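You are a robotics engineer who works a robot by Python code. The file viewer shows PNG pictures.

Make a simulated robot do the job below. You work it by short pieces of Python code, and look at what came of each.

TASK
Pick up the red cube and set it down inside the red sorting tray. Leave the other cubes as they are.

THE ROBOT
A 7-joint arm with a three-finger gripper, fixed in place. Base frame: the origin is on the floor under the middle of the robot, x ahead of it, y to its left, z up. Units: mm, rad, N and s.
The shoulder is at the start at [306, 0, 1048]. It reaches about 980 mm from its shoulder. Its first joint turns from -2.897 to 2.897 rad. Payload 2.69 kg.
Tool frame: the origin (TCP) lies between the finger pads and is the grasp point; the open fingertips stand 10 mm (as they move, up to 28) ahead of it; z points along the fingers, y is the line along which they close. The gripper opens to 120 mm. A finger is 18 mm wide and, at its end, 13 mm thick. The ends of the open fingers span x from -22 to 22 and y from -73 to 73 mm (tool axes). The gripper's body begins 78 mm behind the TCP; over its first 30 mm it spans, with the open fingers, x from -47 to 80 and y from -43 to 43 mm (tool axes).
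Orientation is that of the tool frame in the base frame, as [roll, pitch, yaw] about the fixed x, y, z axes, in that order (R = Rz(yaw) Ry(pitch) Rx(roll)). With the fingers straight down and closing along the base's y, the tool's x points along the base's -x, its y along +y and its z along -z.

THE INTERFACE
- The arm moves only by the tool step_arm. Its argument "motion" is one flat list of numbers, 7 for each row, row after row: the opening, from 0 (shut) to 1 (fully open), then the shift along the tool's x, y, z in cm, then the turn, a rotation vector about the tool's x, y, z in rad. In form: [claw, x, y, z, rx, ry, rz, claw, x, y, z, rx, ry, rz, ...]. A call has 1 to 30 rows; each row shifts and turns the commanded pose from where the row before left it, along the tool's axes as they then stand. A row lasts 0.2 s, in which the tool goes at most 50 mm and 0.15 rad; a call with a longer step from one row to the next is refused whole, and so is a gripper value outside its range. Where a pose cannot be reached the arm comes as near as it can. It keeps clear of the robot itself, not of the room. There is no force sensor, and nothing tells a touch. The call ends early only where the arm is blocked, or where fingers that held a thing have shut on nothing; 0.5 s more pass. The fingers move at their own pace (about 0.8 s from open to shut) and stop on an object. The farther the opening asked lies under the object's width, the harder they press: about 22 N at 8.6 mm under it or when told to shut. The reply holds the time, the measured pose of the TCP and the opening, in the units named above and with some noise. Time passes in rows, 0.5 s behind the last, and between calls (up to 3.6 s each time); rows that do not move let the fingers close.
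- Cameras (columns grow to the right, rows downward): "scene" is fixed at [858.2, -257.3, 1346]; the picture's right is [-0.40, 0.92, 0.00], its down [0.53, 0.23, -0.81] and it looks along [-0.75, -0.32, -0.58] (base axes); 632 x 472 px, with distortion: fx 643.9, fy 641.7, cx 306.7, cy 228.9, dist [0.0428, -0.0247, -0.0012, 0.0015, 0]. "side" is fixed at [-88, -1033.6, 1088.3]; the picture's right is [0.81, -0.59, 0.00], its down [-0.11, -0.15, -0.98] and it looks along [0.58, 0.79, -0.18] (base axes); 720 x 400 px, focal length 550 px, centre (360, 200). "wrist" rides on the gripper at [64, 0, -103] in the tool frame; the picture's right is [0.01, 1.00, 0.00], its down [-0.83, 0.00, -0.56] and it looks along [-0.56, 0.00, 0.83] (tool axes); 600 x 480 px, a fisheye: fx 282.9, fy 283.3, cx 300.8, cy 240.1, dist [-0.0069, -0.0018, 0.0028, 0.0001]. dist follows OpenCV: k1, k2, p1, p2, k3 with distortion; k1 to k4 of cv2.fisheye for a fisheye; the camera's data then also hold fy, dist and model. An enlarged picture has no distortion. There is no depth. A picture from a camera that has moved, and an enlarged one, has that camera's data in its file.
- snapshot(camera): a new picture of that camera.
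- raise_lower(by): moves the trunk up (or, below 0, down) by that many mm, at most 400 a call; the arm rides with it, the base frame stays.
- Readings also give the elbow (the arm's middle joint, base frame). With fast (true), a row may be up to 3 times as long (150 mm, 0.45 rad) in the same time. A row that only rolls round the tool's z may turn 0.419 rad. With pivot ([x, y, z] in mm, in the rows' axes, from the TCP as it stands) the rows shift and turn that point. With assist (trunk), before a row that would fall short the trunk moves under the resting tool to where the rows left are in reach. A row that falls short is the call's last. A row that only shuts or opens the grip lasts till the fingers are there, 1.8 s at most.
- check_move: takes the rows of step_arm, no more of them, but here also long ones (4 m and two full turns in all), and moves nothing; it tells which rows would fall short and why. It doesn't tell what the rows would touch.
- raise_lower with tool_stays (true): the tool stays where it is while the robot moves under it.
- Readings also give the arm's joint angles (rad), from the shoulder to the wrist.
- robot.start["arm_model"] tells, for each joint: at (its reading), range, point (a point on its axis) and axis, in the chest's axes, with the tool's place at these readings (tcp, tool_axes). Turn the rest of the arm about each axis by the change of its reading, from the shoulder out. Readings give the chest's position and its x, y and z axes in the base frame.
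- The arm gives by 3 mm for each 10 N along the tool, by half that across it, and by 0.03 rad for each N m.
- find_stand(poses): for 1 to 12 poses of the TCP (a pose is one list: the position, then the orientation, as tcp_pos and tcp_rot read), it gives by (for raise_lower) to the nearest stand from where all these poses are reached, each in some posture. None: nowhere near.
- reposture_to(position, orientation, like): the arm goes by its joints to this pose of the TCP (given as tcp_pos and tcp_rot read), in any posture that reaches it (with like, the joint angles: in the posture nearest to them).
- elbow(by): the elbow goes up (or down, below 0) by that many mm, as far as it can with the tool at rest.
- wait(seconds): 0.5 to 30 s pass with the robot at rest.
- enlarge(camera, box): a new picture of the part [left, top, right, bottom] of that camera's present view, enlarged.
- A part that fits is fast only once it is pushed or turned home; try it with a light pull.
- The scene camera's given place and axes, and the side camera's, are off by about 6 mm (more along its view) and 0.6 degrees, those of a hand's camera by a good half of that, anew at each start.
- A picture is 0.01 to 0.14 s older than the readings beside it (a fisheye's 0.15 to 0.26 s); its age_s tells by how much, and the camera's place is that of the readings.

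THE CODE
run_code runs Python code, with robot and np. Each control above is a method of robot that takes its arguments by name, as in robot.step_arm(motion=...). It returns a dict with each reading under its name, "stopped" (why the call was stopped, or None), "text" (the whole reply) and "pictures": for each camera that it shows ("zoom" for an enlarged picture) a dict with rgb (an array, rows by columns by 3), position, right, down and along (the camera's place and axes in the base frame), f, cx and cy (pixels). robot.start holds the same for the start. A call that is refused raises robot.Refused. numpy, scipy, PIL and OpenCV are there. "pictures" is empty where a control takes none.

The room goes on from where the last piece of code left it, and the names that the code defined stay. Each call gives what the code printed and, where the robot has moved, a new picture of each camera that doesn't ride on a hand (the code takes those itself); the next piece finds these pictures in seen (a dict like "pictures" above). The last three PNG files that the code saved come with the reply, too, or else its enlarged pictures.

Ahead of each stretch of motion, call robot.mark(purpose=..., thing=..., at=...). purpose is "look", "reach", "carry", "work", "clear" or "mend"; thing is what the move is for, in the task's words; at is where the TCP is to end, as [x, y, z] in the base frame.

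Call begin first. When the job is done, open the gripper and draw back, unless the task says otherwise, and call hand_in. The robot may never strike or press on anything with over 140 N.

Request:
begin()

```text
The code runs in /workdir/runs/start0.
time_s: 0.0
tcp_pos: [120.8, -428.4, 1033.7]
tcp_rot: [3.141, -0.002, -3.141]
opening: 120.0
joint angles: [1.817, 0.288, -0.199, 1.819, 0.065, 1.042, -2.04]
elbow: [263.9, -144.2, 1412.7]
trunk travel left (down, up): [-344.0, 242.0]
chest position: [307.0, -1.2, 1046.5]
chest axes: [[1.0, 0.0002, -0.0006], [-0.0002, 1.0, 0.0006], [0.0006, -0.0006, 1.0]]
at 0 s; pictures: scene, side
```

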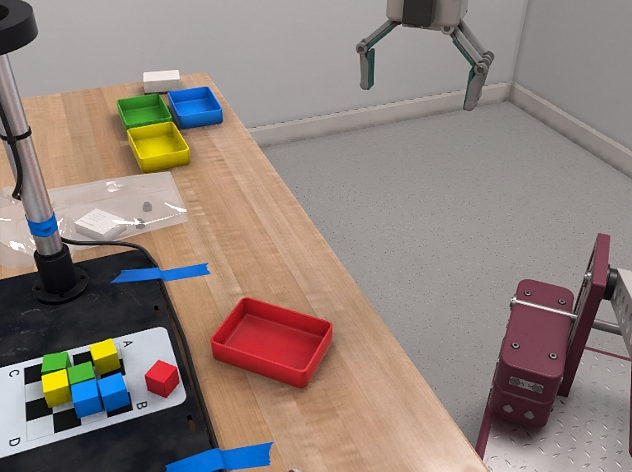

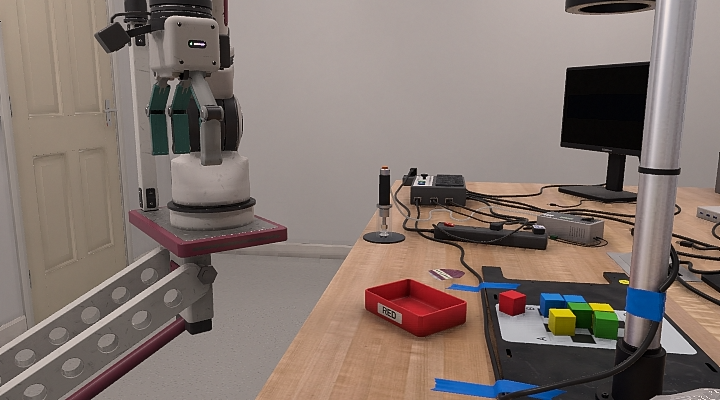

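```python
from PIL import Image
print(robot.start.keys())
print(robot.start['arm_model'])
for k,v in robot.start['pictures'].items():
    print(k,{a:b for a,b in v.items() if a!='rgb'})
z1=robot.enlarge(camera='scene',box=[110,335,216,415])
z2=robot.enlarge(camera='side',box=[470,270,590,337])
z3=robot.snapshot(camera='wrist')
for z in (z1,z2,z3):
    print(z['text'])
    for k,v in z['pictures'].items():
        print(k,v['rgb'].shape,{a:b for a,b in v.items() if a!='rgb'})
Image.fromarray(z1['pictures']['zoom']['rgb']).save('a.png')
Image.fromarray(z2['pictures']['zoom']['rgb']).save('b.png')
Image.fromarray(z3['pictures']['wrist']['rgb']).save('c.png')
```

```text
dict_keys(['stopped', 'text', 'time_s', 'tcp_pos', 'tcp_rot', 'opening', 'joint angles', 'elbow', 'trunk travel left (down, up)', 'chest position', 'chest axes', 'pictures', 'arm_model'])
{'at': [1.81602, 0.28746, -0.19897, 1.81846, 0.06475, 1.04196, -2.04012], 'range': [[-2.86234, 2.86234], [-1.46608, 2.05949], [-2.56563, 2.56563], [0.03491, 2.56563], [-2.86234, 2.86234], [-2.00713, 2.00713], [-3.00197, 3.00197]], 'point': [[-0.5, 0.5, -156.4], [-0.6, 0.6, 1.4], [-8.7, -31.7, 114.2], [-44.0, -140.4, 366.9], [-93.9, -244.5, 343.9], [-186.2, -426.7, 224.6], [-186.2, -426.8, 154.6]], 'axis': [[0.0006, -0.0006, -1.0], [0.9701, -0.2428, 0.0007], [-0.0694, -0.2745, 0.9591], [0.9049, -0.422, -0.0553], [-0.3901, -0.7704, -0.5044], [0.892, -0.452, 0.0006], [0.0004, -0.0005, -1.0]], 'slides': [False, False, False, False, False, False, False], 'tcp': [-186.1, -426.8, -10.8], 'tool_axes': [[-1.0, -0.0002, -0.0004], [-0.0002, 1.0, -0.0005], [0.0004, -0.0005, -1.0]]}
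scene {'position': array([ 858.2, -257.3, 1346. ]), 'right': array([-0.3968,  0.9179,  0.    ]), 'down': array([ 0.5322,  0.2301, -0.8148]), 'along': array([-0.7479, -0.3233, -0.5798]), 'f': 643.9, 'cx': 306.7, 'cy': 228.9, 'fy': 641.7, 'dist': array([ 0.0428, -0.0247, -0.0012,  0.0015,  0.    ]), 'model': 'radial', 'age_s': 0.036}
wrist {'position': array([  56.2, -427.9, 1136.6]), 'right': array([-5.e-03,  1.e+00,  7.e-04]), 'down': array([0.8318, 0.0037, 0.5552]), 'along': array([ 0.5552,  0.0034, -0.8318]), 'f': 282.9, 'cx': 300.8, 'cy': 240.1, 'fy': 283.3, 'dist': array([-0.0069, -0.0018,  0.0028,  0.0001]), 'model': 'fisheye', 'age_s': 0.22}
side {'position': array([  -88. , -1033.6,  1088.3]), 'right': array([ 0.8079, -0.5893,  0.    ]), 'down': array([-0.1067, -0.1463, -0.9835]), 'along': array([ 0.5796,  0.7946, -0.1811]), 'f': 549.5, 'cx': 360.0, 'cy': 200.0, 'age_s': 0.054}
5.90 times; it has an f, cx and cy of its own
zoom (472, 632, 3) {'position': array([ 858.2, -257.3, 1346. ]), 'right': array([-0.3968,  0.9179,  0.    ]), 'down': array([ 0.5322,  0.2301, -0.8148]), 'along': array([-0.7479, -0.3233, -0.5798]), 'f': 3800.5, 'cx': 1161.8, 'cy': -627.1, 'age_s': 0.036}
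5.97 times; it has an f, cx and cy of its own
zoom (400, 720, 3) {'position': array([  -88. , -1033.6,  1088.3]), 'right': array([ 0.8079, -0.5893,  0.    ]), 'down': array([-0.1067, -0.1463, -0.9835]), 'along': array([ 0.5796,  0.7946, -0.1811]), 'f': 3280.6, 'cx': -654.9, 'cy': -417.9, 'age_s': 0.054}
taken
wrist (480, 600, 3) {'position': array([  56.2, -427.9, 1136.6]), 'right': array([-5.e-03,  1.e+00,  7.e-04]), 'down': array([0.8318, 0.0037, 0.5552]), 'along': array([ 0.5552,  0.0034, -0.8318]), 'f': 282.9, 'cx': 300.8, 'cy': 240.1, 'fy': 283.3, 'dist': array([-0.0069, -0.0018,  0.0028,  0.0001]), 'model': 'fisheye', 'age_s': 0.22}
at 0 s; pictures: a.png, b.png, c.png
```

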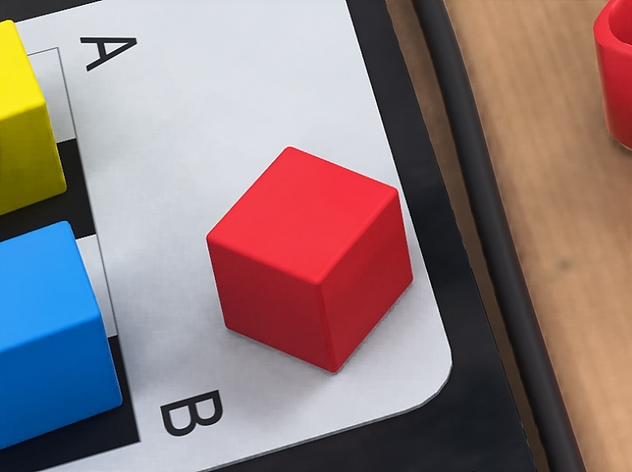

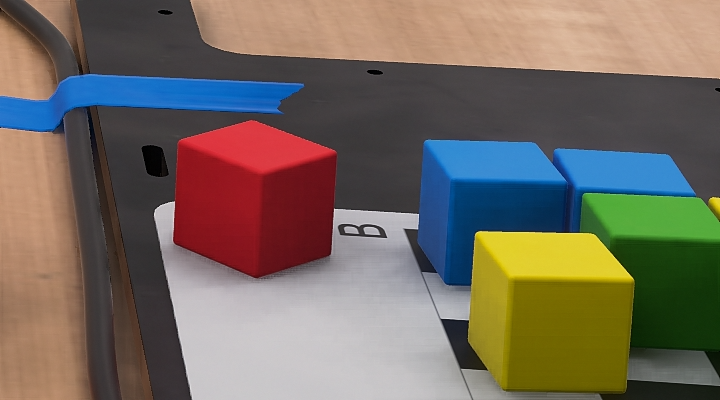

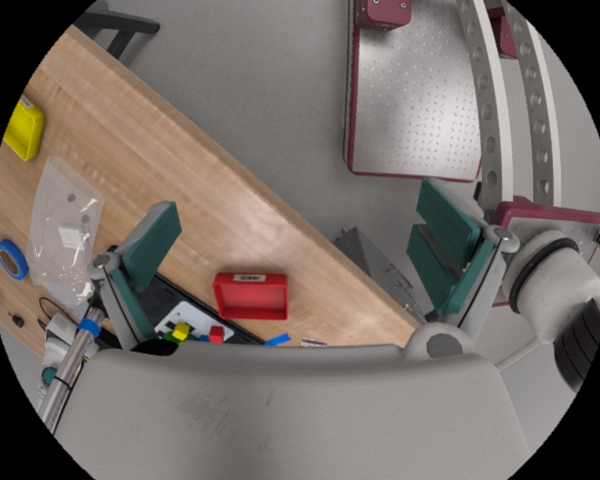

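```python
import cv2
from scipy.spatial.transform import Rotation as Rot
def ray(c,u,v):
    if c.get('model')=='fisheye':
        K=np.array([[c['f'],0,c['cx']],[0,c['fy'],c['cy']],[0,0,1]])
        x,y=cv2.fisheye.undistortPoints(np.array([[[u,v]]],float),K,np.array(c['dist']))[0,0]
    elif c.get('model')=='radial':
        K=np.array([[c['f'],0,c['cx']],[0,c['fy'],c['cy']],[0,0,1]])
        x,y=cv2.undistortPoints(np.array([[[u,v]]],float),K,np.array(c['dist']))[0,0]
    else:
        x,y=(u-c['cx'])/c['f'],(v-c['cy'])/c['f']
    d=c['right']*x+c['down']*y+c['along']
    return np.array(c['position']),d/np.linalg.norm(d)
def tri(*rs):
    A=np.zeros((3,3));b=np.zeros(3)
    for p,d in rs:
        M=np.eye(3)-np.outer(d,d);A+=M;b+=M@p
    X=np.linalg.solve(A,b)
    return X,[round(float(np.linalg.norm(np.cross(X-p,d))),1) for p,d in rs]
def onz(r,z):
    p,d=r;return p+d*(z-p[2])/d[2]
np.set_printoptions(precision=1,suppress=True)
A=z1['pictures']['zoom'];B=z2['pictures']['zoom']
for a,b in [((289,146),(262,174)),((398,188),(178,141)),((320,281),(253,120)),((206,237),(337,151)),((226,327),(331,254)),((413,281),(174,242))]:
    print(tri(ray(A,*a),ray(B,*b)))
z4=robot.enlarge(camera='scene',box=[195,280,355,400])
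z5=robot.enlarge(camera='side',box=[350,270,480,345])
z6=robot.enlarge(camera='wrist',box=[160,250,310,370])
print({a:b for a,b in z6['pictures']['zoom'].items() if a!='rgb'})
Image.fromarray(z4['pictures']['zoom']['rgb']).save('a.png')
Image.fromarray(z5['pictures']['zoom']['rgb']).save('b.png')
Image.fromarray(z6['pictures']['zoom']['rgb']).save('c.png')
```

```text
(array([ 478.9, -596.4,  829.2]), [1.6, 1.6])
(array([ 479.9, -572.3,  829.5]), [1.5, 1.5])
(array([ 504.1, -573.3,  829.7]), [1.9, 1.9])
(array([ 503.3, -597.5,  829.5]), [1.7, 1.7])
(array([ 503. , -597.7,  805.2]), [1.8, 1.8])
(array([ 480.4, -572.1,  805.3]), [1.5, 1.5])
{'position': array([  56.2, -427.9, 1136.6]), 'right': array([-0.,  1.,  0.]), 'down': array([0.8, 0. , 0.6]), 'along': array([ 0.6,  0. , -0.8]), 'f': 954.6, 'cx': 566.3, 'cy': 22.1, 'age_s': 0.22}
at 0 s; pictures: a.png, b.png, c.png
```

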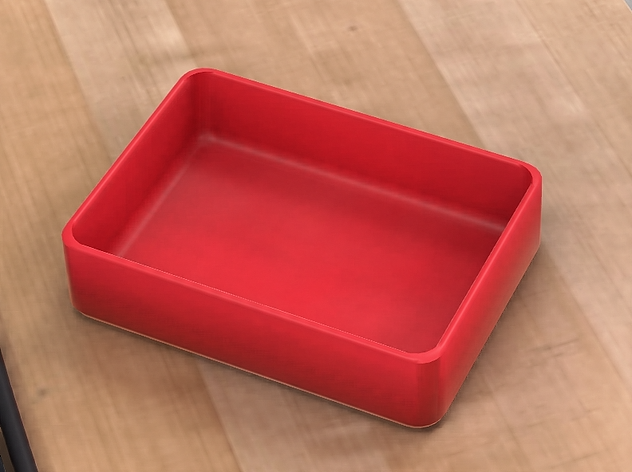

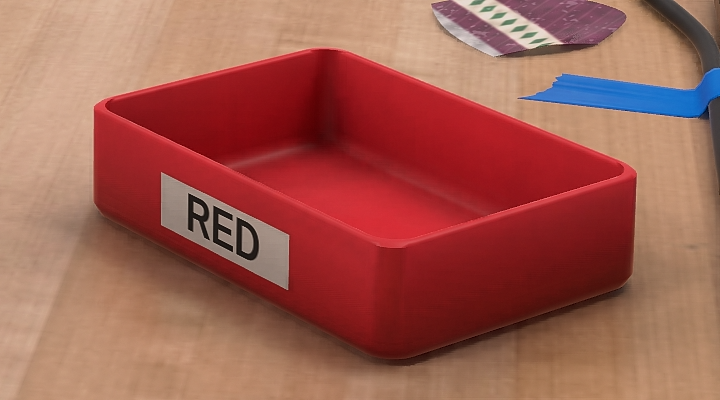

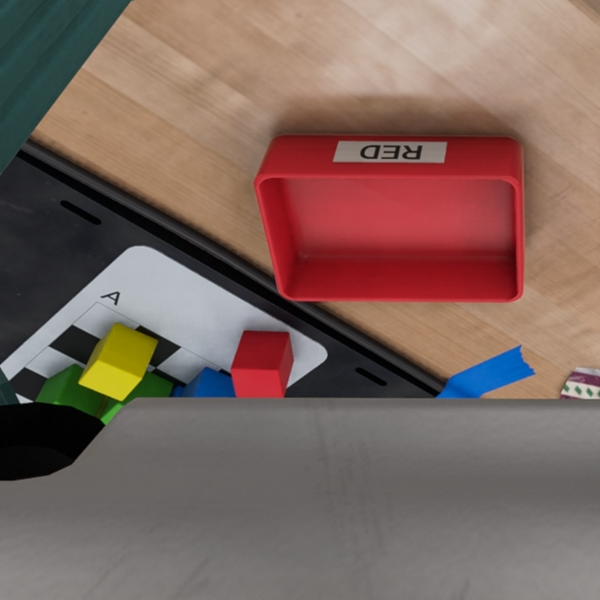

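```python
C=z4['pictures']['zoom'];D=z5['pictures']['zoom'];E=z6['pictures']['zoom']
for a,b,e in [((197,68),(392,246),(256,177)),((540,171),(96,104),(520,179)),((432,361),(322,48),(521,299)),((63,240),(635,171),(281,299))]:
    print(tri(ray(C,*a),ray(D,*b)),tri(ray(C,*a),ray(D,*b),ray(E,*e)))
print('cube')
for a,b,e in [((289,146),(262,174),(231,369)),((398,188),(178,141),(279,370))]:
    print(tri(ray(A,*a),ray(B,*b),ray(E,*e)),onz(ray(E,*e),829.4))
print('blue', onz(ray(A,68,221),829.4),onz(ray(A,101,312),829.4),onz(ray(B,424,140),829.4),onz(ray(B,452,180),829.4),onz(ray(B,567,182),829.4),onz(ray(B,535,142),829.4))
print('yellow', onz(ray(A,12,19),829.4),onz(ray(A,45,103),829.4),onz(ray(B,476,232),829.4),onz(ray(B,510,279),829.4))
S=robot.start['pictures']['scene'];Sd=robot.start['pictures']['side'];W=robot.start['pictures']['wrist']
print('post tape',tri(ray(S,42,226),ray(Sd,646,303),ray(W,89,327)))
print('post tie',tri(ray(S,17,136),ray(Sd,659,171),ray(W,62,382)))
Image.fromarray(S['rgb']).resize((1264,944),Image.LANCZOS).save('a.png')
Image.fromarray(Sd['rgb']).resize((1440,800),Image.LANCZOS).save('b.png')
Image.fromarray(W['rgb']).resize((1200,960),Image.LANCZOS).save('c.png')
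```

```text
(array([ 349. , -560.3,  825.3]), [1.1, 1.1]) (array([ 347.5, -561.7,  825. ]), [1.7, 1.4, 1.2])
(array([ 349.8, -445.7,  826.3]), [0.5, 0.5]) (array([ 348.6, -446.4,  825.5]), [0.6, 1.4, 1.2])
(array([ 428.6, -445.6,  825.8]), [0.1, 0.1]) (array([ 427.4, -446.8,  825.1]), [1.0, 1.2, 1.3])
(array([ 429.2, -560.8,  825.5]), [0.9, 0.9]) (array([ 427.4, -562.9,  825.1]), [2.2, 1.4, 1.8])
cube
(array([ 477.8, -597.2,  828.5]), [1.6, 2.0, 1.0]) [ 475.  -596.8  829.4]
(array([ 478.8, -573. ,  828.7]), [1.4, 2.1, 1.2]) [ 475.7 -572.4  829.4]
blue [ 508.9 -620.9  829.4] [ 523.8 -603.   829.4] [ 526.7 -605.6  829.4] [ 510.3 -624.7  829.4] [ 529.6 -640.3  829.4] [ 545.9 -621.2  829.4]
yellow [ 471.7 -661.4  829.4] [ 487.  -642.4  829.4] [ 488.4 -646.2  829.4] [ 472.1 -665.7  829.4]
post tape (array([ 402.4, -801.8,  901.8]), [3.2, 3.5, 2.1])
post tie (array([ 402.9, -800.1, 1022.2]), [3.5, 4.8, 1.7])
at 0 s; pictures: a.png, b.png, c.png
```

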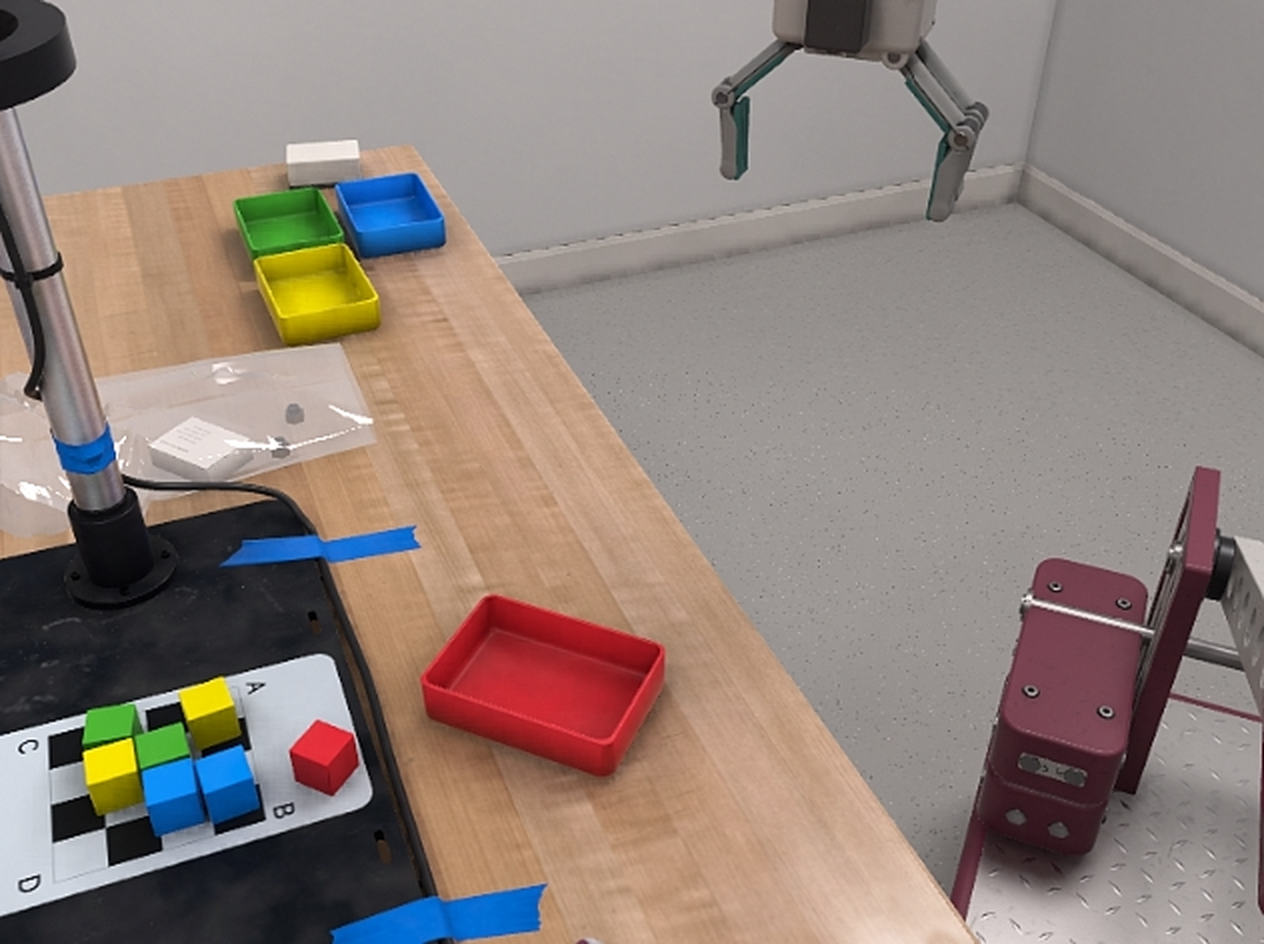

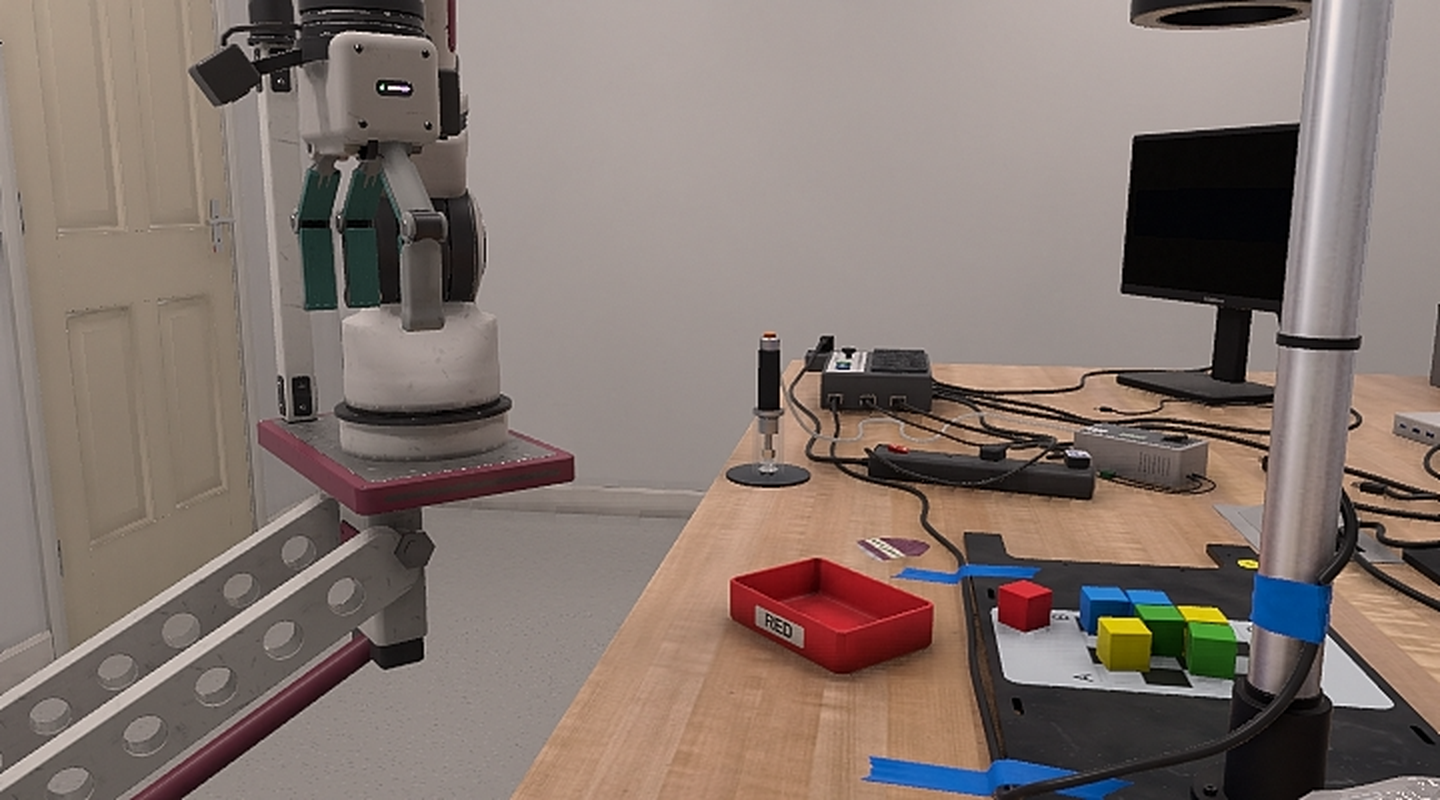

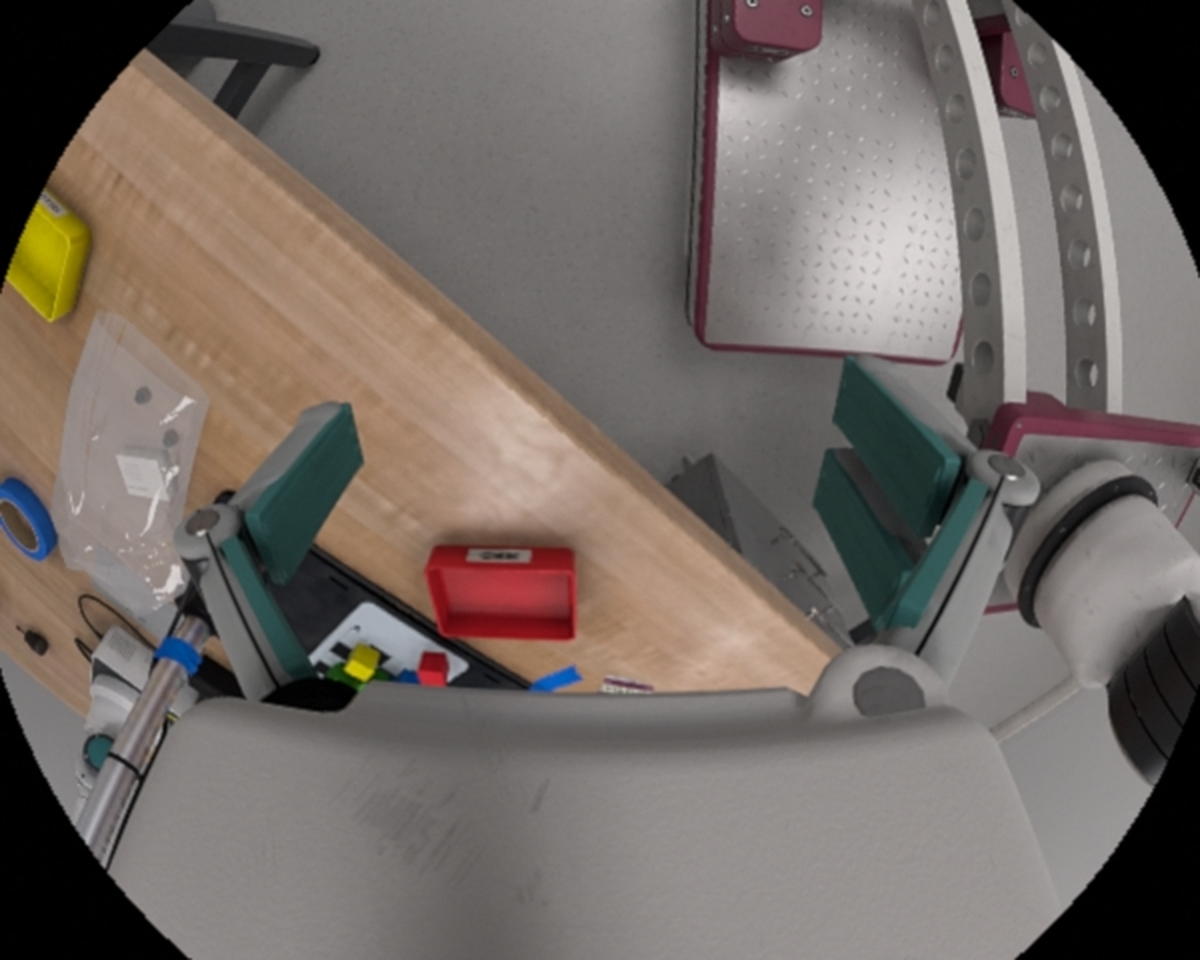

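```python
z7=robot.enlarge(camera='scene',box=[0,0,107,80])
z8=robot.enlarge(camera='side',box=[555,0,705,83])
z9=robot.enlarge(camera='side',box=[20,0,330,172])
Image.fromarray(z7['pictures']['zoom']['rgb']).save('a.png')
Image.fromarray(z8['pictures']['zoom']['rgb']).save('b.png')
Image.fromarray(z9['pictures']['zoom']['rgb']).save('c.png')
```

```text
at 0 s; pictures: a.png, b.png, c.png
```

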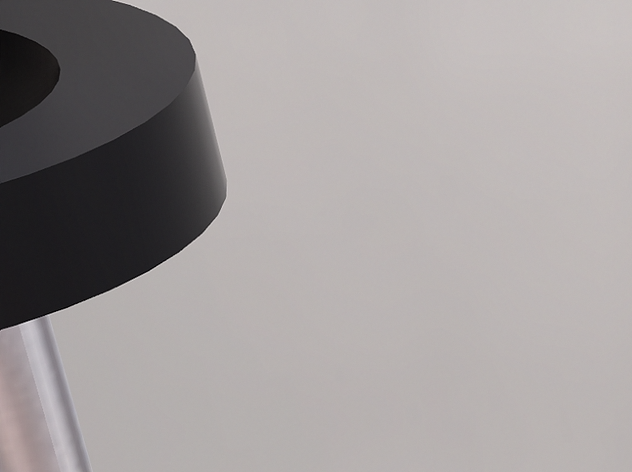

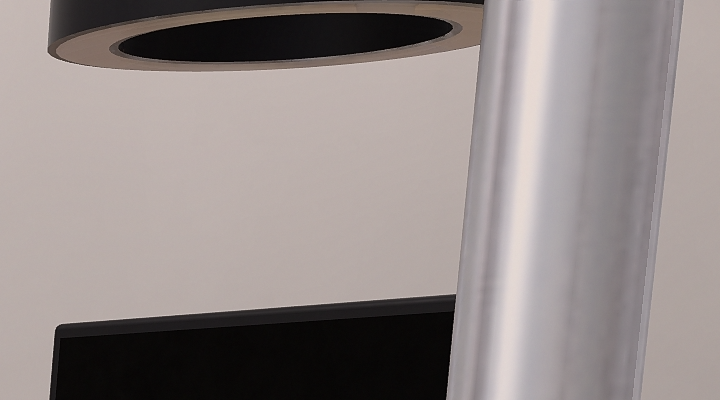

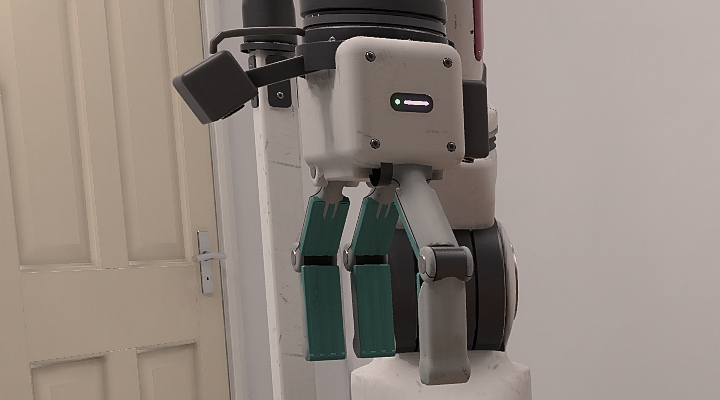

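```python
from scipy.optimize import least_squares
F=z7['pictures']['zoom'];G=z8['pictures']['zoom']
rs=[ray(F,*p) for p in [(226,195),(205,232),(150,270),(80,303),(0,329)]]+[ray(G,*p) for p in [(48,51),(80,65),(190,71),(330,65),(430,54),(480,44),(100,27),(200,11)]]
def res(x):
    o=[]
    th=np.linspace(0,2*np.pi,2000)
    P=np.c_[x[0]+x[3]*np.cos(th),x[1]+x[3]*np.sin(th),np.full_like(th,x[2])]
    for p,d in rs: o.append(np.linalg.norm(np.cross(P-p,d),axis=1).min())
    return o
r=least_squares(res,[520,-670,1190,55],diff_step=1e-4);print(r.x,np.array(r.fun))
def proj(c,X):
    v=np.array(X,float)-c['position'];q=np.array([v@c['right'],v@c['down'],v@c['along']])
    if c.get('model'):
        K=np.array([[c['f'],0,c['cx']],[0,c['fy'],c['cy']],[0,0,1]])
        if c['model']=='fisheye': return cv2.fisheye.projectPoints(q.reshape(1,1,3),np.zeros(3),np.zeros(3),K,np.array(c['dist']))[0].ravel()
        return cv2.projectPoints(q.reshape(1,1,3),np.zeros(3),np.zeros(3),K,np.array(c['dist']))[0].ravel()
    return np.array([c['f']*q[0]/q[2]+c['cx'],c['f']*q[1]/q[2]+c['cy']])
H=z9['pictures']['zoom']
for X in [(120.8,-428.4-66.5,1023.7),(120.8-13,-428.4+60,1023.7),(120.8+13,-428.4+60,1023.7)]:
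    print(proj(H,X),proj(S,X)*2)
print(robot.find_stand(poses=[[490,-585,900,3.1416,0,3.1416],[490,-585,835,3.1416,0,3.1416],[388,-504,830,3.1416,0,3.1416]])['text'])
print(robot.check_move(motion=[.45,-37,-15.7,13,0,0,0, .45,0,0,6.5,0,0,0])['text'])
```

```text
[ 547.2 -657.8 1192.2   54. ] [0.6 0.8 0.4 0.3 0.  2.9 2.2 1.4 0.8 0.1 0.6 0.1 0.6]
[451.1 379. ] [731.6 166.3]
[333.3 357.8] [936.9 190.5]
[383.6 354.9] [927.6 207.1]
by: 0.0
every row is in reach
at 0 s; pictures: scene, side
```

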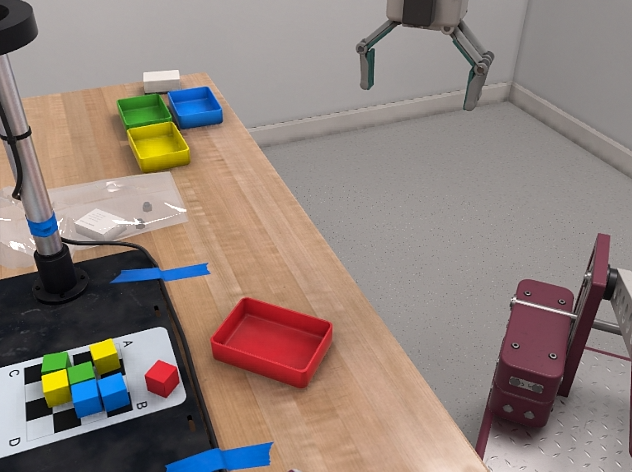

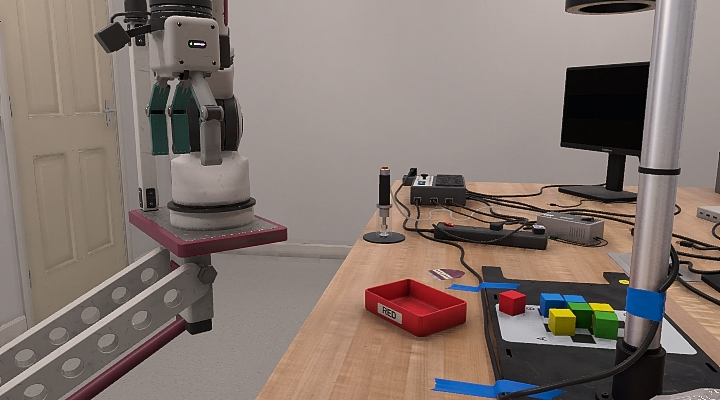

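```python
def Rdown(yaw): return Rot.from_euler('xyz',[np.pi,0,np.pi+yaw])
def rows_for(p0,R0,P,Rs,O):
    m=[];p=np.array(p0,float);R=R0
    for q,Q,o in zip(P,Rs,O):
        m+= [float(o/120)]+list(R.inv().apply(q-p)/10)+list((R.inv()*Q).as_rotvec())
        p,R=np.array(q,float),Q
    return [float(x) for x in m]
def bez(ctrl,n):
    from math import comb
    c=np.array(ctrl,float);k=len(c)-1;t=np.linspace(0,1,1000)
    P=sum(comb(k,i)*((1-t)**(k-i)*t**i)[:,None]*c[i] for i in range(k+1))
    L=np.r_[0,np.cumsum(np.linalg.norm(np.diff(P,axis=0),axis=1))]
    u=np.arange(1,n+1)/n;s=3*u**2-2*u**3
    return np.array([np.interp(s*L[-1],L,P[:,j]) for j in range(3)]).T,s
def plan(st,ctrl,R1,o0,o1,n):
    p0=np.array(st['tcp_pos']);R0=Rot.from_euler('xyz',st['tcp_rot'])
    P,s=bez([p0]+ctrl,n);dv=(R0.inv()*R1).as_rotvec()
    return rows_for(p0,R0,P,[R0*Rot.from_rotvec(dv*x) for x in s],o0+(o1-o0)*s),P
Rg=Rdown(np.radians(-2.2))
m,P=plan(robot.start,[[330,-517,965],[480,-581,905],[489.5,-585,876]],Rg,120,48,16)
wr=P+[0,0,235];print('ring clearance of wrist centre',np.hypot(np.hypot(wr[:,0]-547,wr[:,1]+658)-54,np.maximum(1192-wr[:,2],0)).min(), np.linalg.norm(np.diff(P,axis=0),axis=1).max())
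ck=robot.check_move(motion=m)['text'];print(ck)
if 'every row' in ck:
    robot.mark(purpose='reach',thing='red cube',at=[489.5,-585,876])
    st=robot.step_arm(motion=m);print(st['text'])
    w1=robot.snapshot(camera='wrist')['pictures']['wrist']
    w2=robot.enlarge(camera='wrist',box=[200,190,400,350])['pictures']['zoom']
    s2=robot.enlarge(camera='side',box=[440,235,620,335])['pictures']['zoom']
    Image.fromarray(w1['rgb']).save('a.png');Image.fromarray(w2['rgb']).save('b.png');Image.fromarray(s2['rgb']).save('c.png')
```

```text
ring clearance of wrist centre 84.01655904225137 40.43628960658481
every row is in reach
time_s: 4.4
tcp_pos: [488.9, -584.6, 878.2]
tcp_rot: [-3.141, 0.004, 3.104]
opening: 48.1
joint angles: [1.22, 0.803, -0.079, 1.41, 0.075, 0.929, -1.283]
elbow: [408.8, -288.6, 1292.8]
joints allow a turn about the tool's z of: [4.887, -2.443]
trunk travel left (down, up): [-344.0, 242.0]
chest position: [306.3, -1.3, 1046.1]
chest axes: [[1.0, 0.0, -0.0009], [0.0, 1.0, 0.001], [0.0009, -0.001, 1.0]]
at 4 s; pictures: scene, side, a.png, b.png, c.png
```

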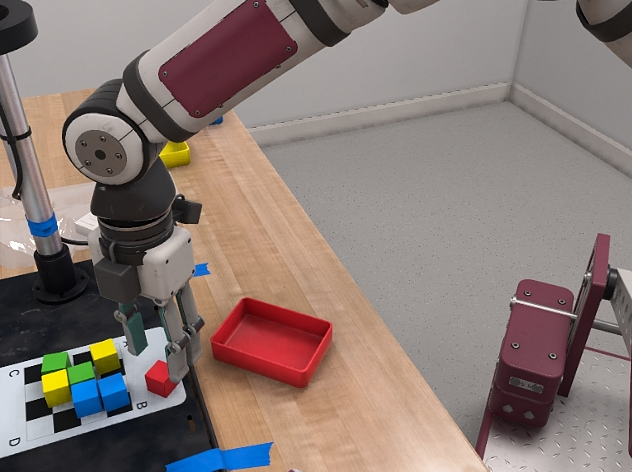

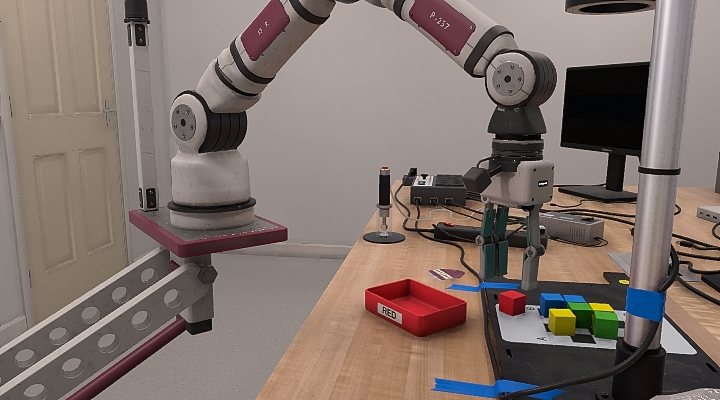

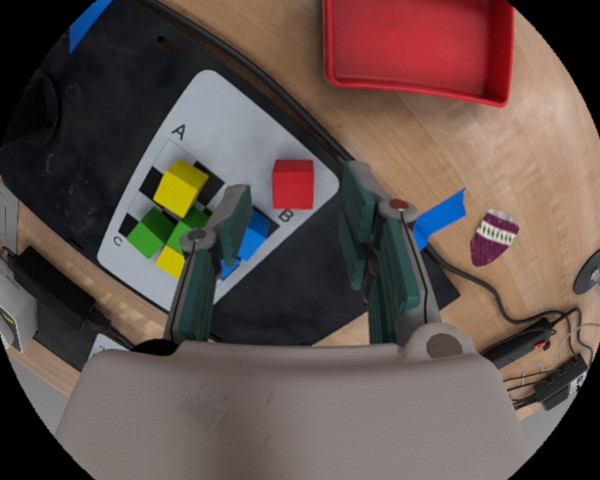

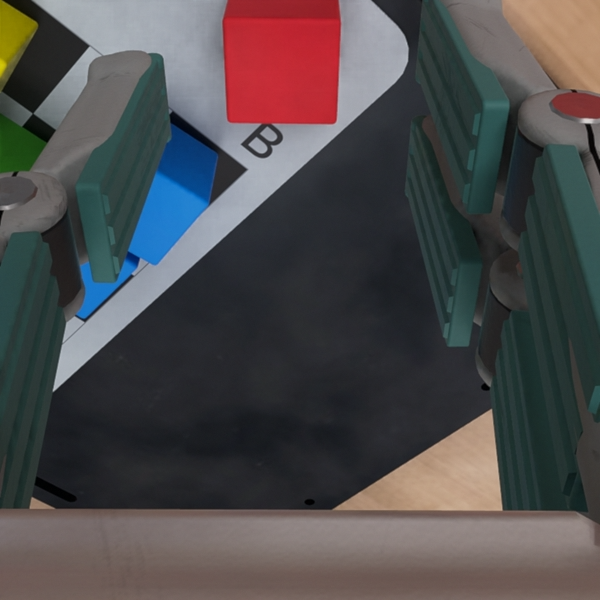

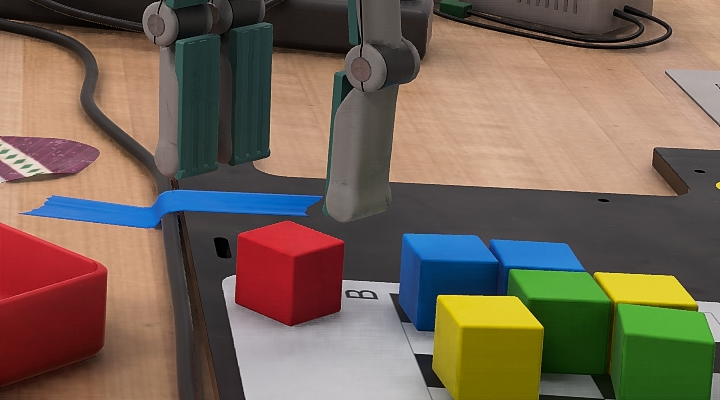

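```python
w3=robot.enlarge(camera='wrist',box=[210,130,390,270])['pictures']['zoom']
c3=robot.enlarge(camera='scene',box=[105,315,225,405])['pictures']['zoom']
s3=robot.enlarge(camera='side',box=[455,252,575,319])['pictures']['zoom']
for n,z in zip('abc',(w3,c3,s3)):
    im=Image.fromarray(z['rgb']);im.resize((im.width*2,im.height*2),Image.LANCZOS).save(n+'.png')
```

```text
at 4 s; pictures: a.png, b.png, c.png
```

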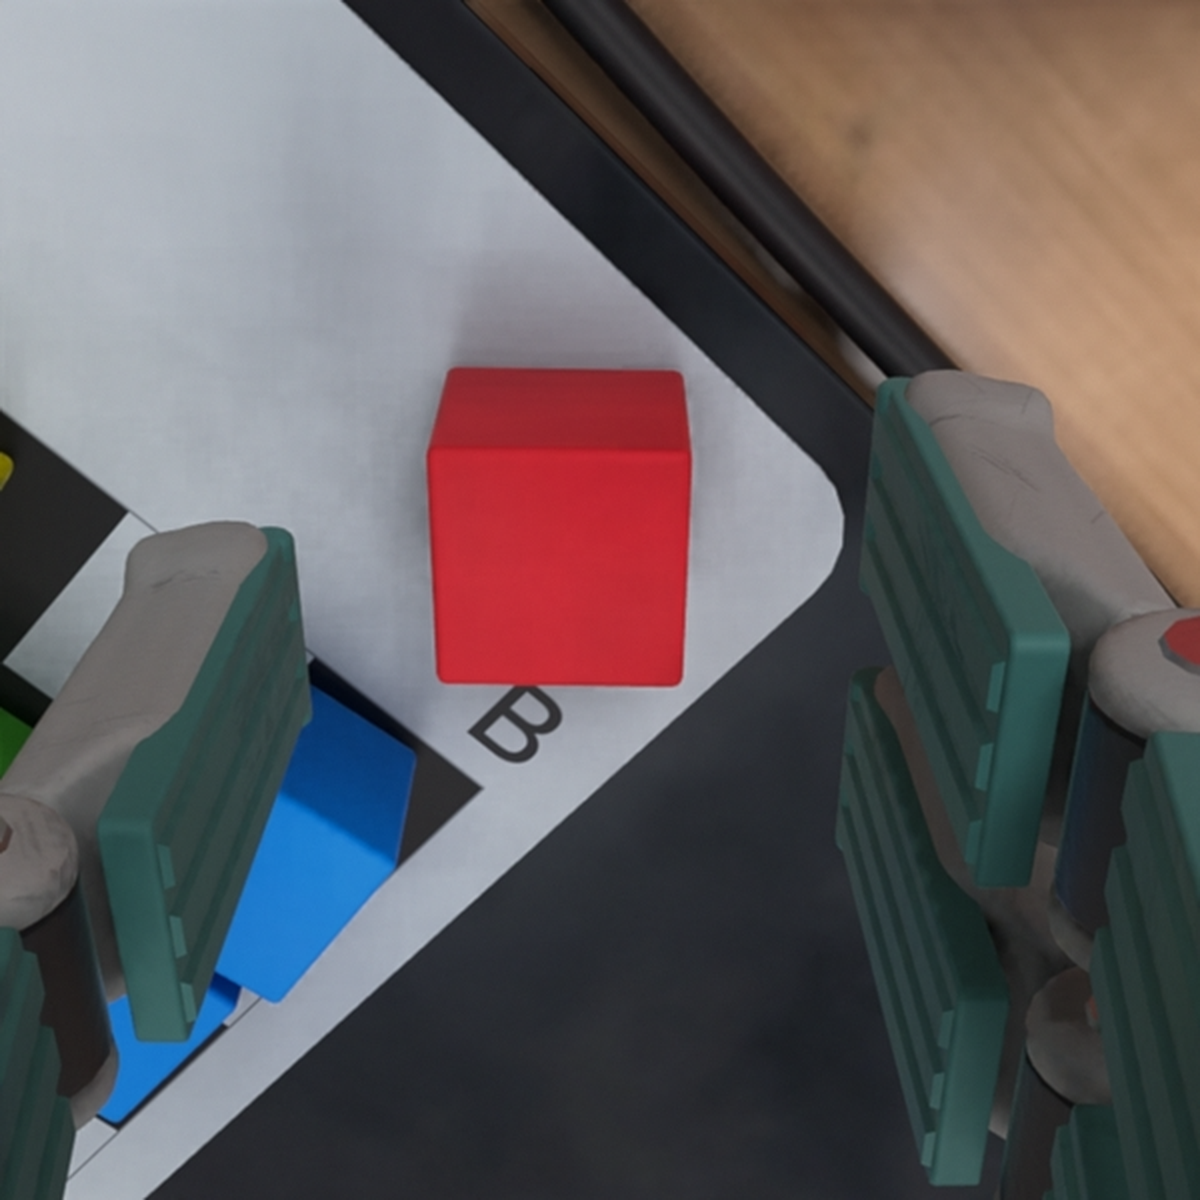

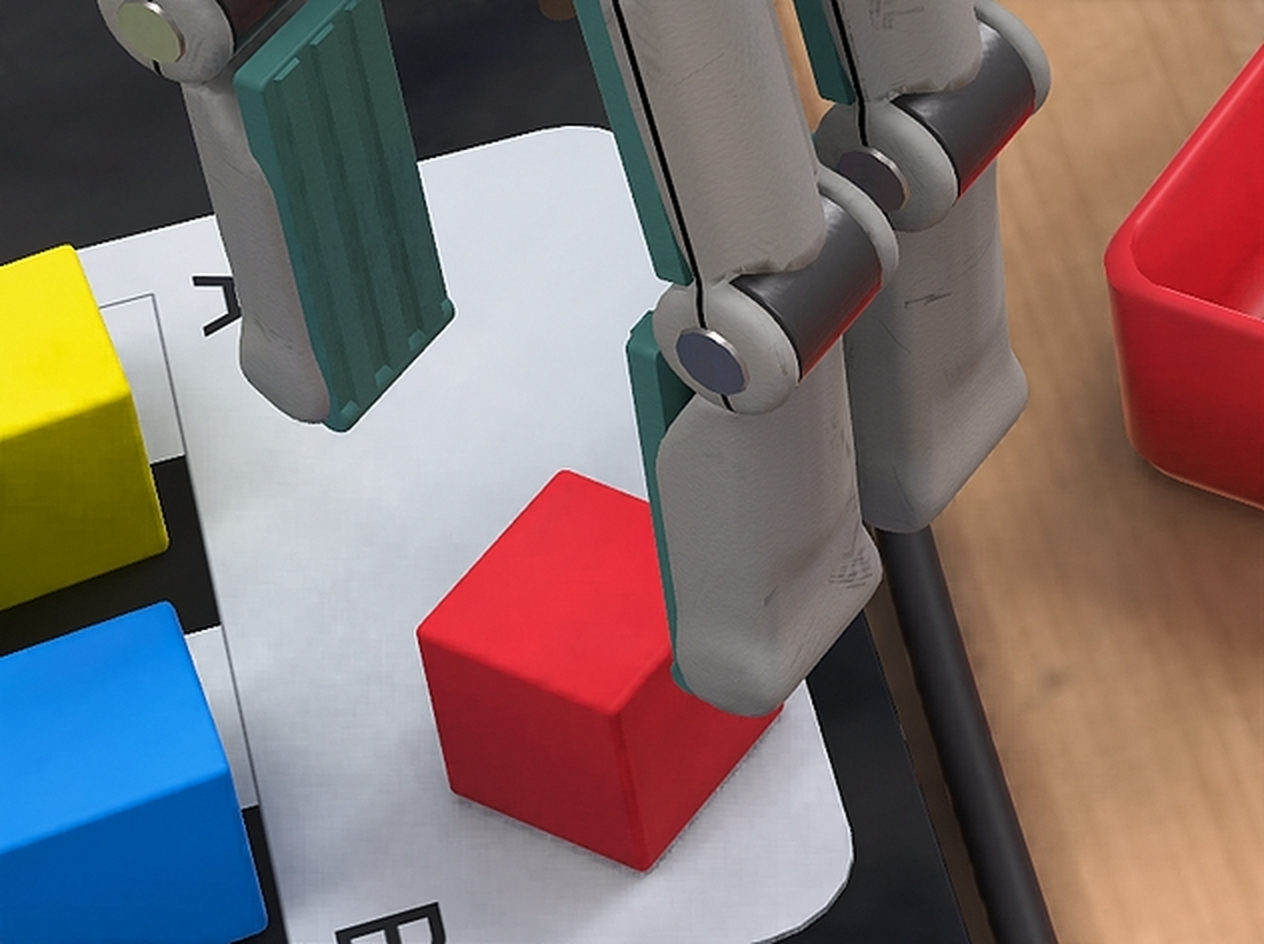

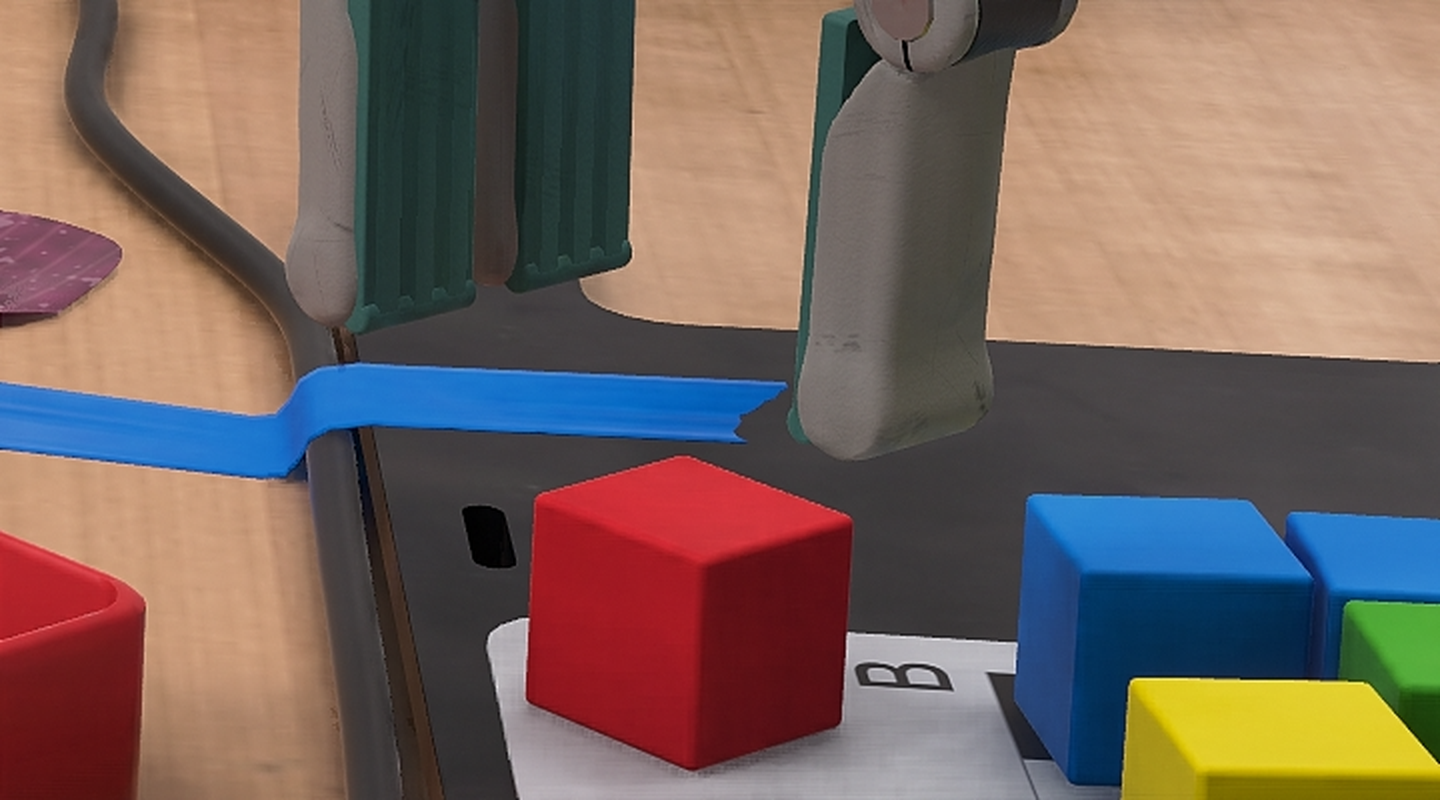

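```python
h=lambda c,u,v: ray(c,u/2,v/2)
print('thumb -x',tri(h(w3,290,532),h(c3,452,314),h(s3,793,437)),tri(h(c3,452,314),h(s3,793,437)))
print('thumb +x',tri(h(w3,310,718),h(c3,343,430)))
print('f1 -x',tri(h(w3,880,382),h(s3,360,331)))
print('f1 +x',tri(h(w3,861,590),h(s3,473,301)))
print('f2 -x',tri(h(w3,852,675),h(s3,519,290)))
print('f2 +x',tri(h(w3,837,838),h(s3,631,261)))
for w,c,s in [((428,451),(565,469),(704,567)),((438,685),(416,632),(853,516)),((683,686),(614,714),(684,455))]:
    print(tri(h(w3,*w),h(c3,*c),h(s3,*s)),tri(h(w3,*w),h(s3,*s)))
print(tri(h(w3,692,454),h(s3,535,496)))
print('bottom',tri(h(w3,449,367),h(s3,693,771)),tri(h(w3,683,371),h(s3,527,703)))
print('tray bottom',tri(ray(C,541,243),ray(D,96,208)),tri(ray(C,76,310),ray(D,631,281)))
print('tray floor corner', onz(ray(C,207,137),800), onz(ray(D,322,146),800),onz(ray(C,207,137),797), onz(ray(D,322,146),797))
```

```text
thumb -x (array([ 478.4, -608. ,  847. ]), [0.8, 2.1, 1.3]) (array([ 478.6, -607.4,  846.9]), [1.7, 1.7])
thumb +x (array([ 495.5, -608.2,  847. ]), [1.3, 1.3])
f1 -x (array([ 466.6, -560.4,  848.5]), [0.9, 0.9])
f1 +x (array([ 484.1, -561.3,  848.9]), [0.6, 0.6])
f2 -x (array([ 491.9, -561.6,  848.8]), [0.7, 0.7])
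f2 +x (array([ 509. , -562.8,  849.1]), [0.1, 0.1])
(array([ 478.3, -597.7,  828.9]), [1.4, 2.4, 1.1]) (array([ 478.5, -598.9,  829.5]), [0.0, 0.0])
(array([ 502.5, -598.8,  829.4]), [1.3, 2.4, 1.4]) (array([ 502.1, -600.2,  830.5]), [0.3, 0.3])
(array([ 503.6, -574.6,  829.2]), [1.4, 2.3, 1.4]) (array([ 502.9, -576.2,  830.6]), [0.3, 0.3])
(array([ 479.1, -574.9,  830.5]), [0.1, 0.1])
bottom (array([ 478.4, -598.9,  805.8]), [0.1, 0.1]) (array([ 479.5, -574.9,  805.8]), [0.1, 0.1])
tray bottom (array([ 350.2, -444.8,  797.3]), [0.8, 0.8]) (array([ 428.9, -560.2,  796.7]), [1.6, 1.6])
tray floor corner [ 350.7 -556.3  800. ] [ 424.  -451.7  800. ] [ 347.9 -558.   797. ] [ 429.3 -445.6  797. ]
at 4 s; pictures: none, as the robot has not moved
```

```python
g=[492.2,-586.4,840.2]
m,P=plan(st,[[492.2,-586.4,862],g],Rg,48,48,5)
m+=[14/120,0,0,0,0,0,0]
robot.mark(purpose='reach',thing='red cube',at=g)
st=robot.step_arm(motion=m);print(st['text'])
w4=robot.enlarge(camera='wrist',box=[190,130,410,310])['pictures']['zoom']
c4=robot.enlarge(camera='scene',box=[105,325,225,415])['pictures']['zoom']
s4=robot.enlarge(camera='side',box=[455,262,575,329])['pictures']['zoom']
for n,z in zip('abc',(w4,c4,s4)): Image.fromarray(z['rgb']).save(n+'.png')
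```

```text
time_s: 6.2
tcp_pos: [490.5, -585.5, 840.5]
tcp_rot: [3.14, 0.002, 3.104]
opening: 25.1
joint angles: [1.22, 0.864, -0.075, 1.412, 0.077, 0.867, -1.281]
elbow: [414.1, -307.9, 1275.7]
joints allow a turn about the tool's z of: [4.887, -2.443]
trunk travel left (down, up): [-344.0, 242.0]
chest position: [306.3, -1.3, 1046.1]
chest axes: [[1.0, 0.0, -0.0009], [0.0, 1.0, 0.001], [0.0009, -0.001, 1.0]]
at 6 s; pictures: scene, side, a.png, b.png, c.png
```

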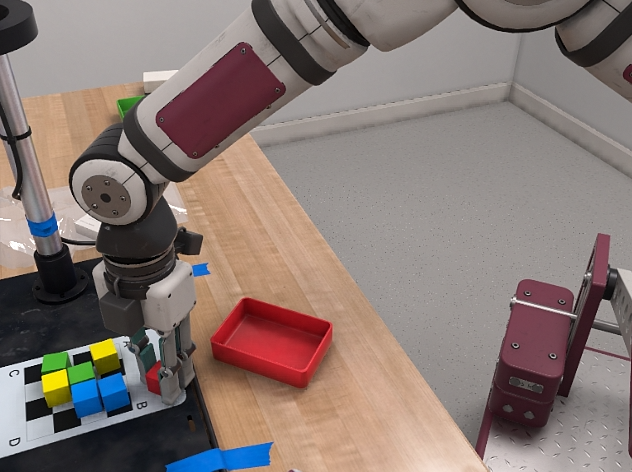

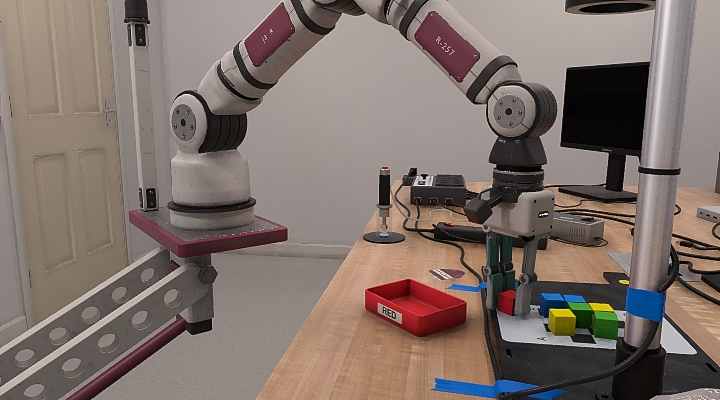

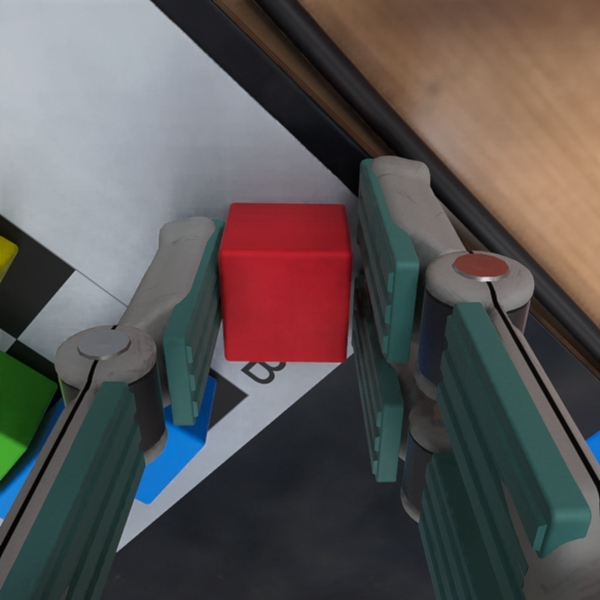

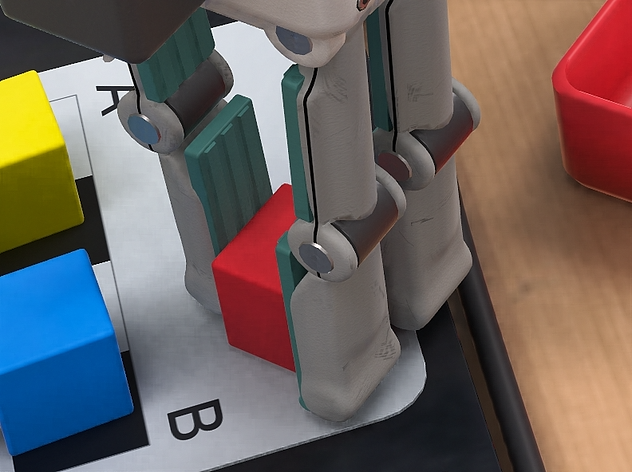

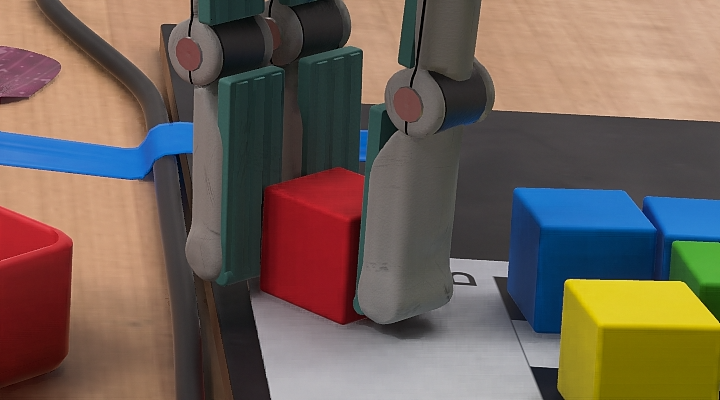

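```python
r_=robot.enlarge(camera='wrist',box=[190,130,410,310]);w5=r_['pictures']['zoom'];print(r_['text'],w5['age_s'])
Image.fromarray(w5['rgb']).save('a.png')
w6=robot.enlarge(camera='wrist',box=[310,0,530,130])['pictures']['zoom']
Image.fromarray(w6['rgb']).save('b.png')
```

```text
2.44 times; it has an f, cx and cy of its own 0.219
at 6 s; pictures: a.png, b.png
```

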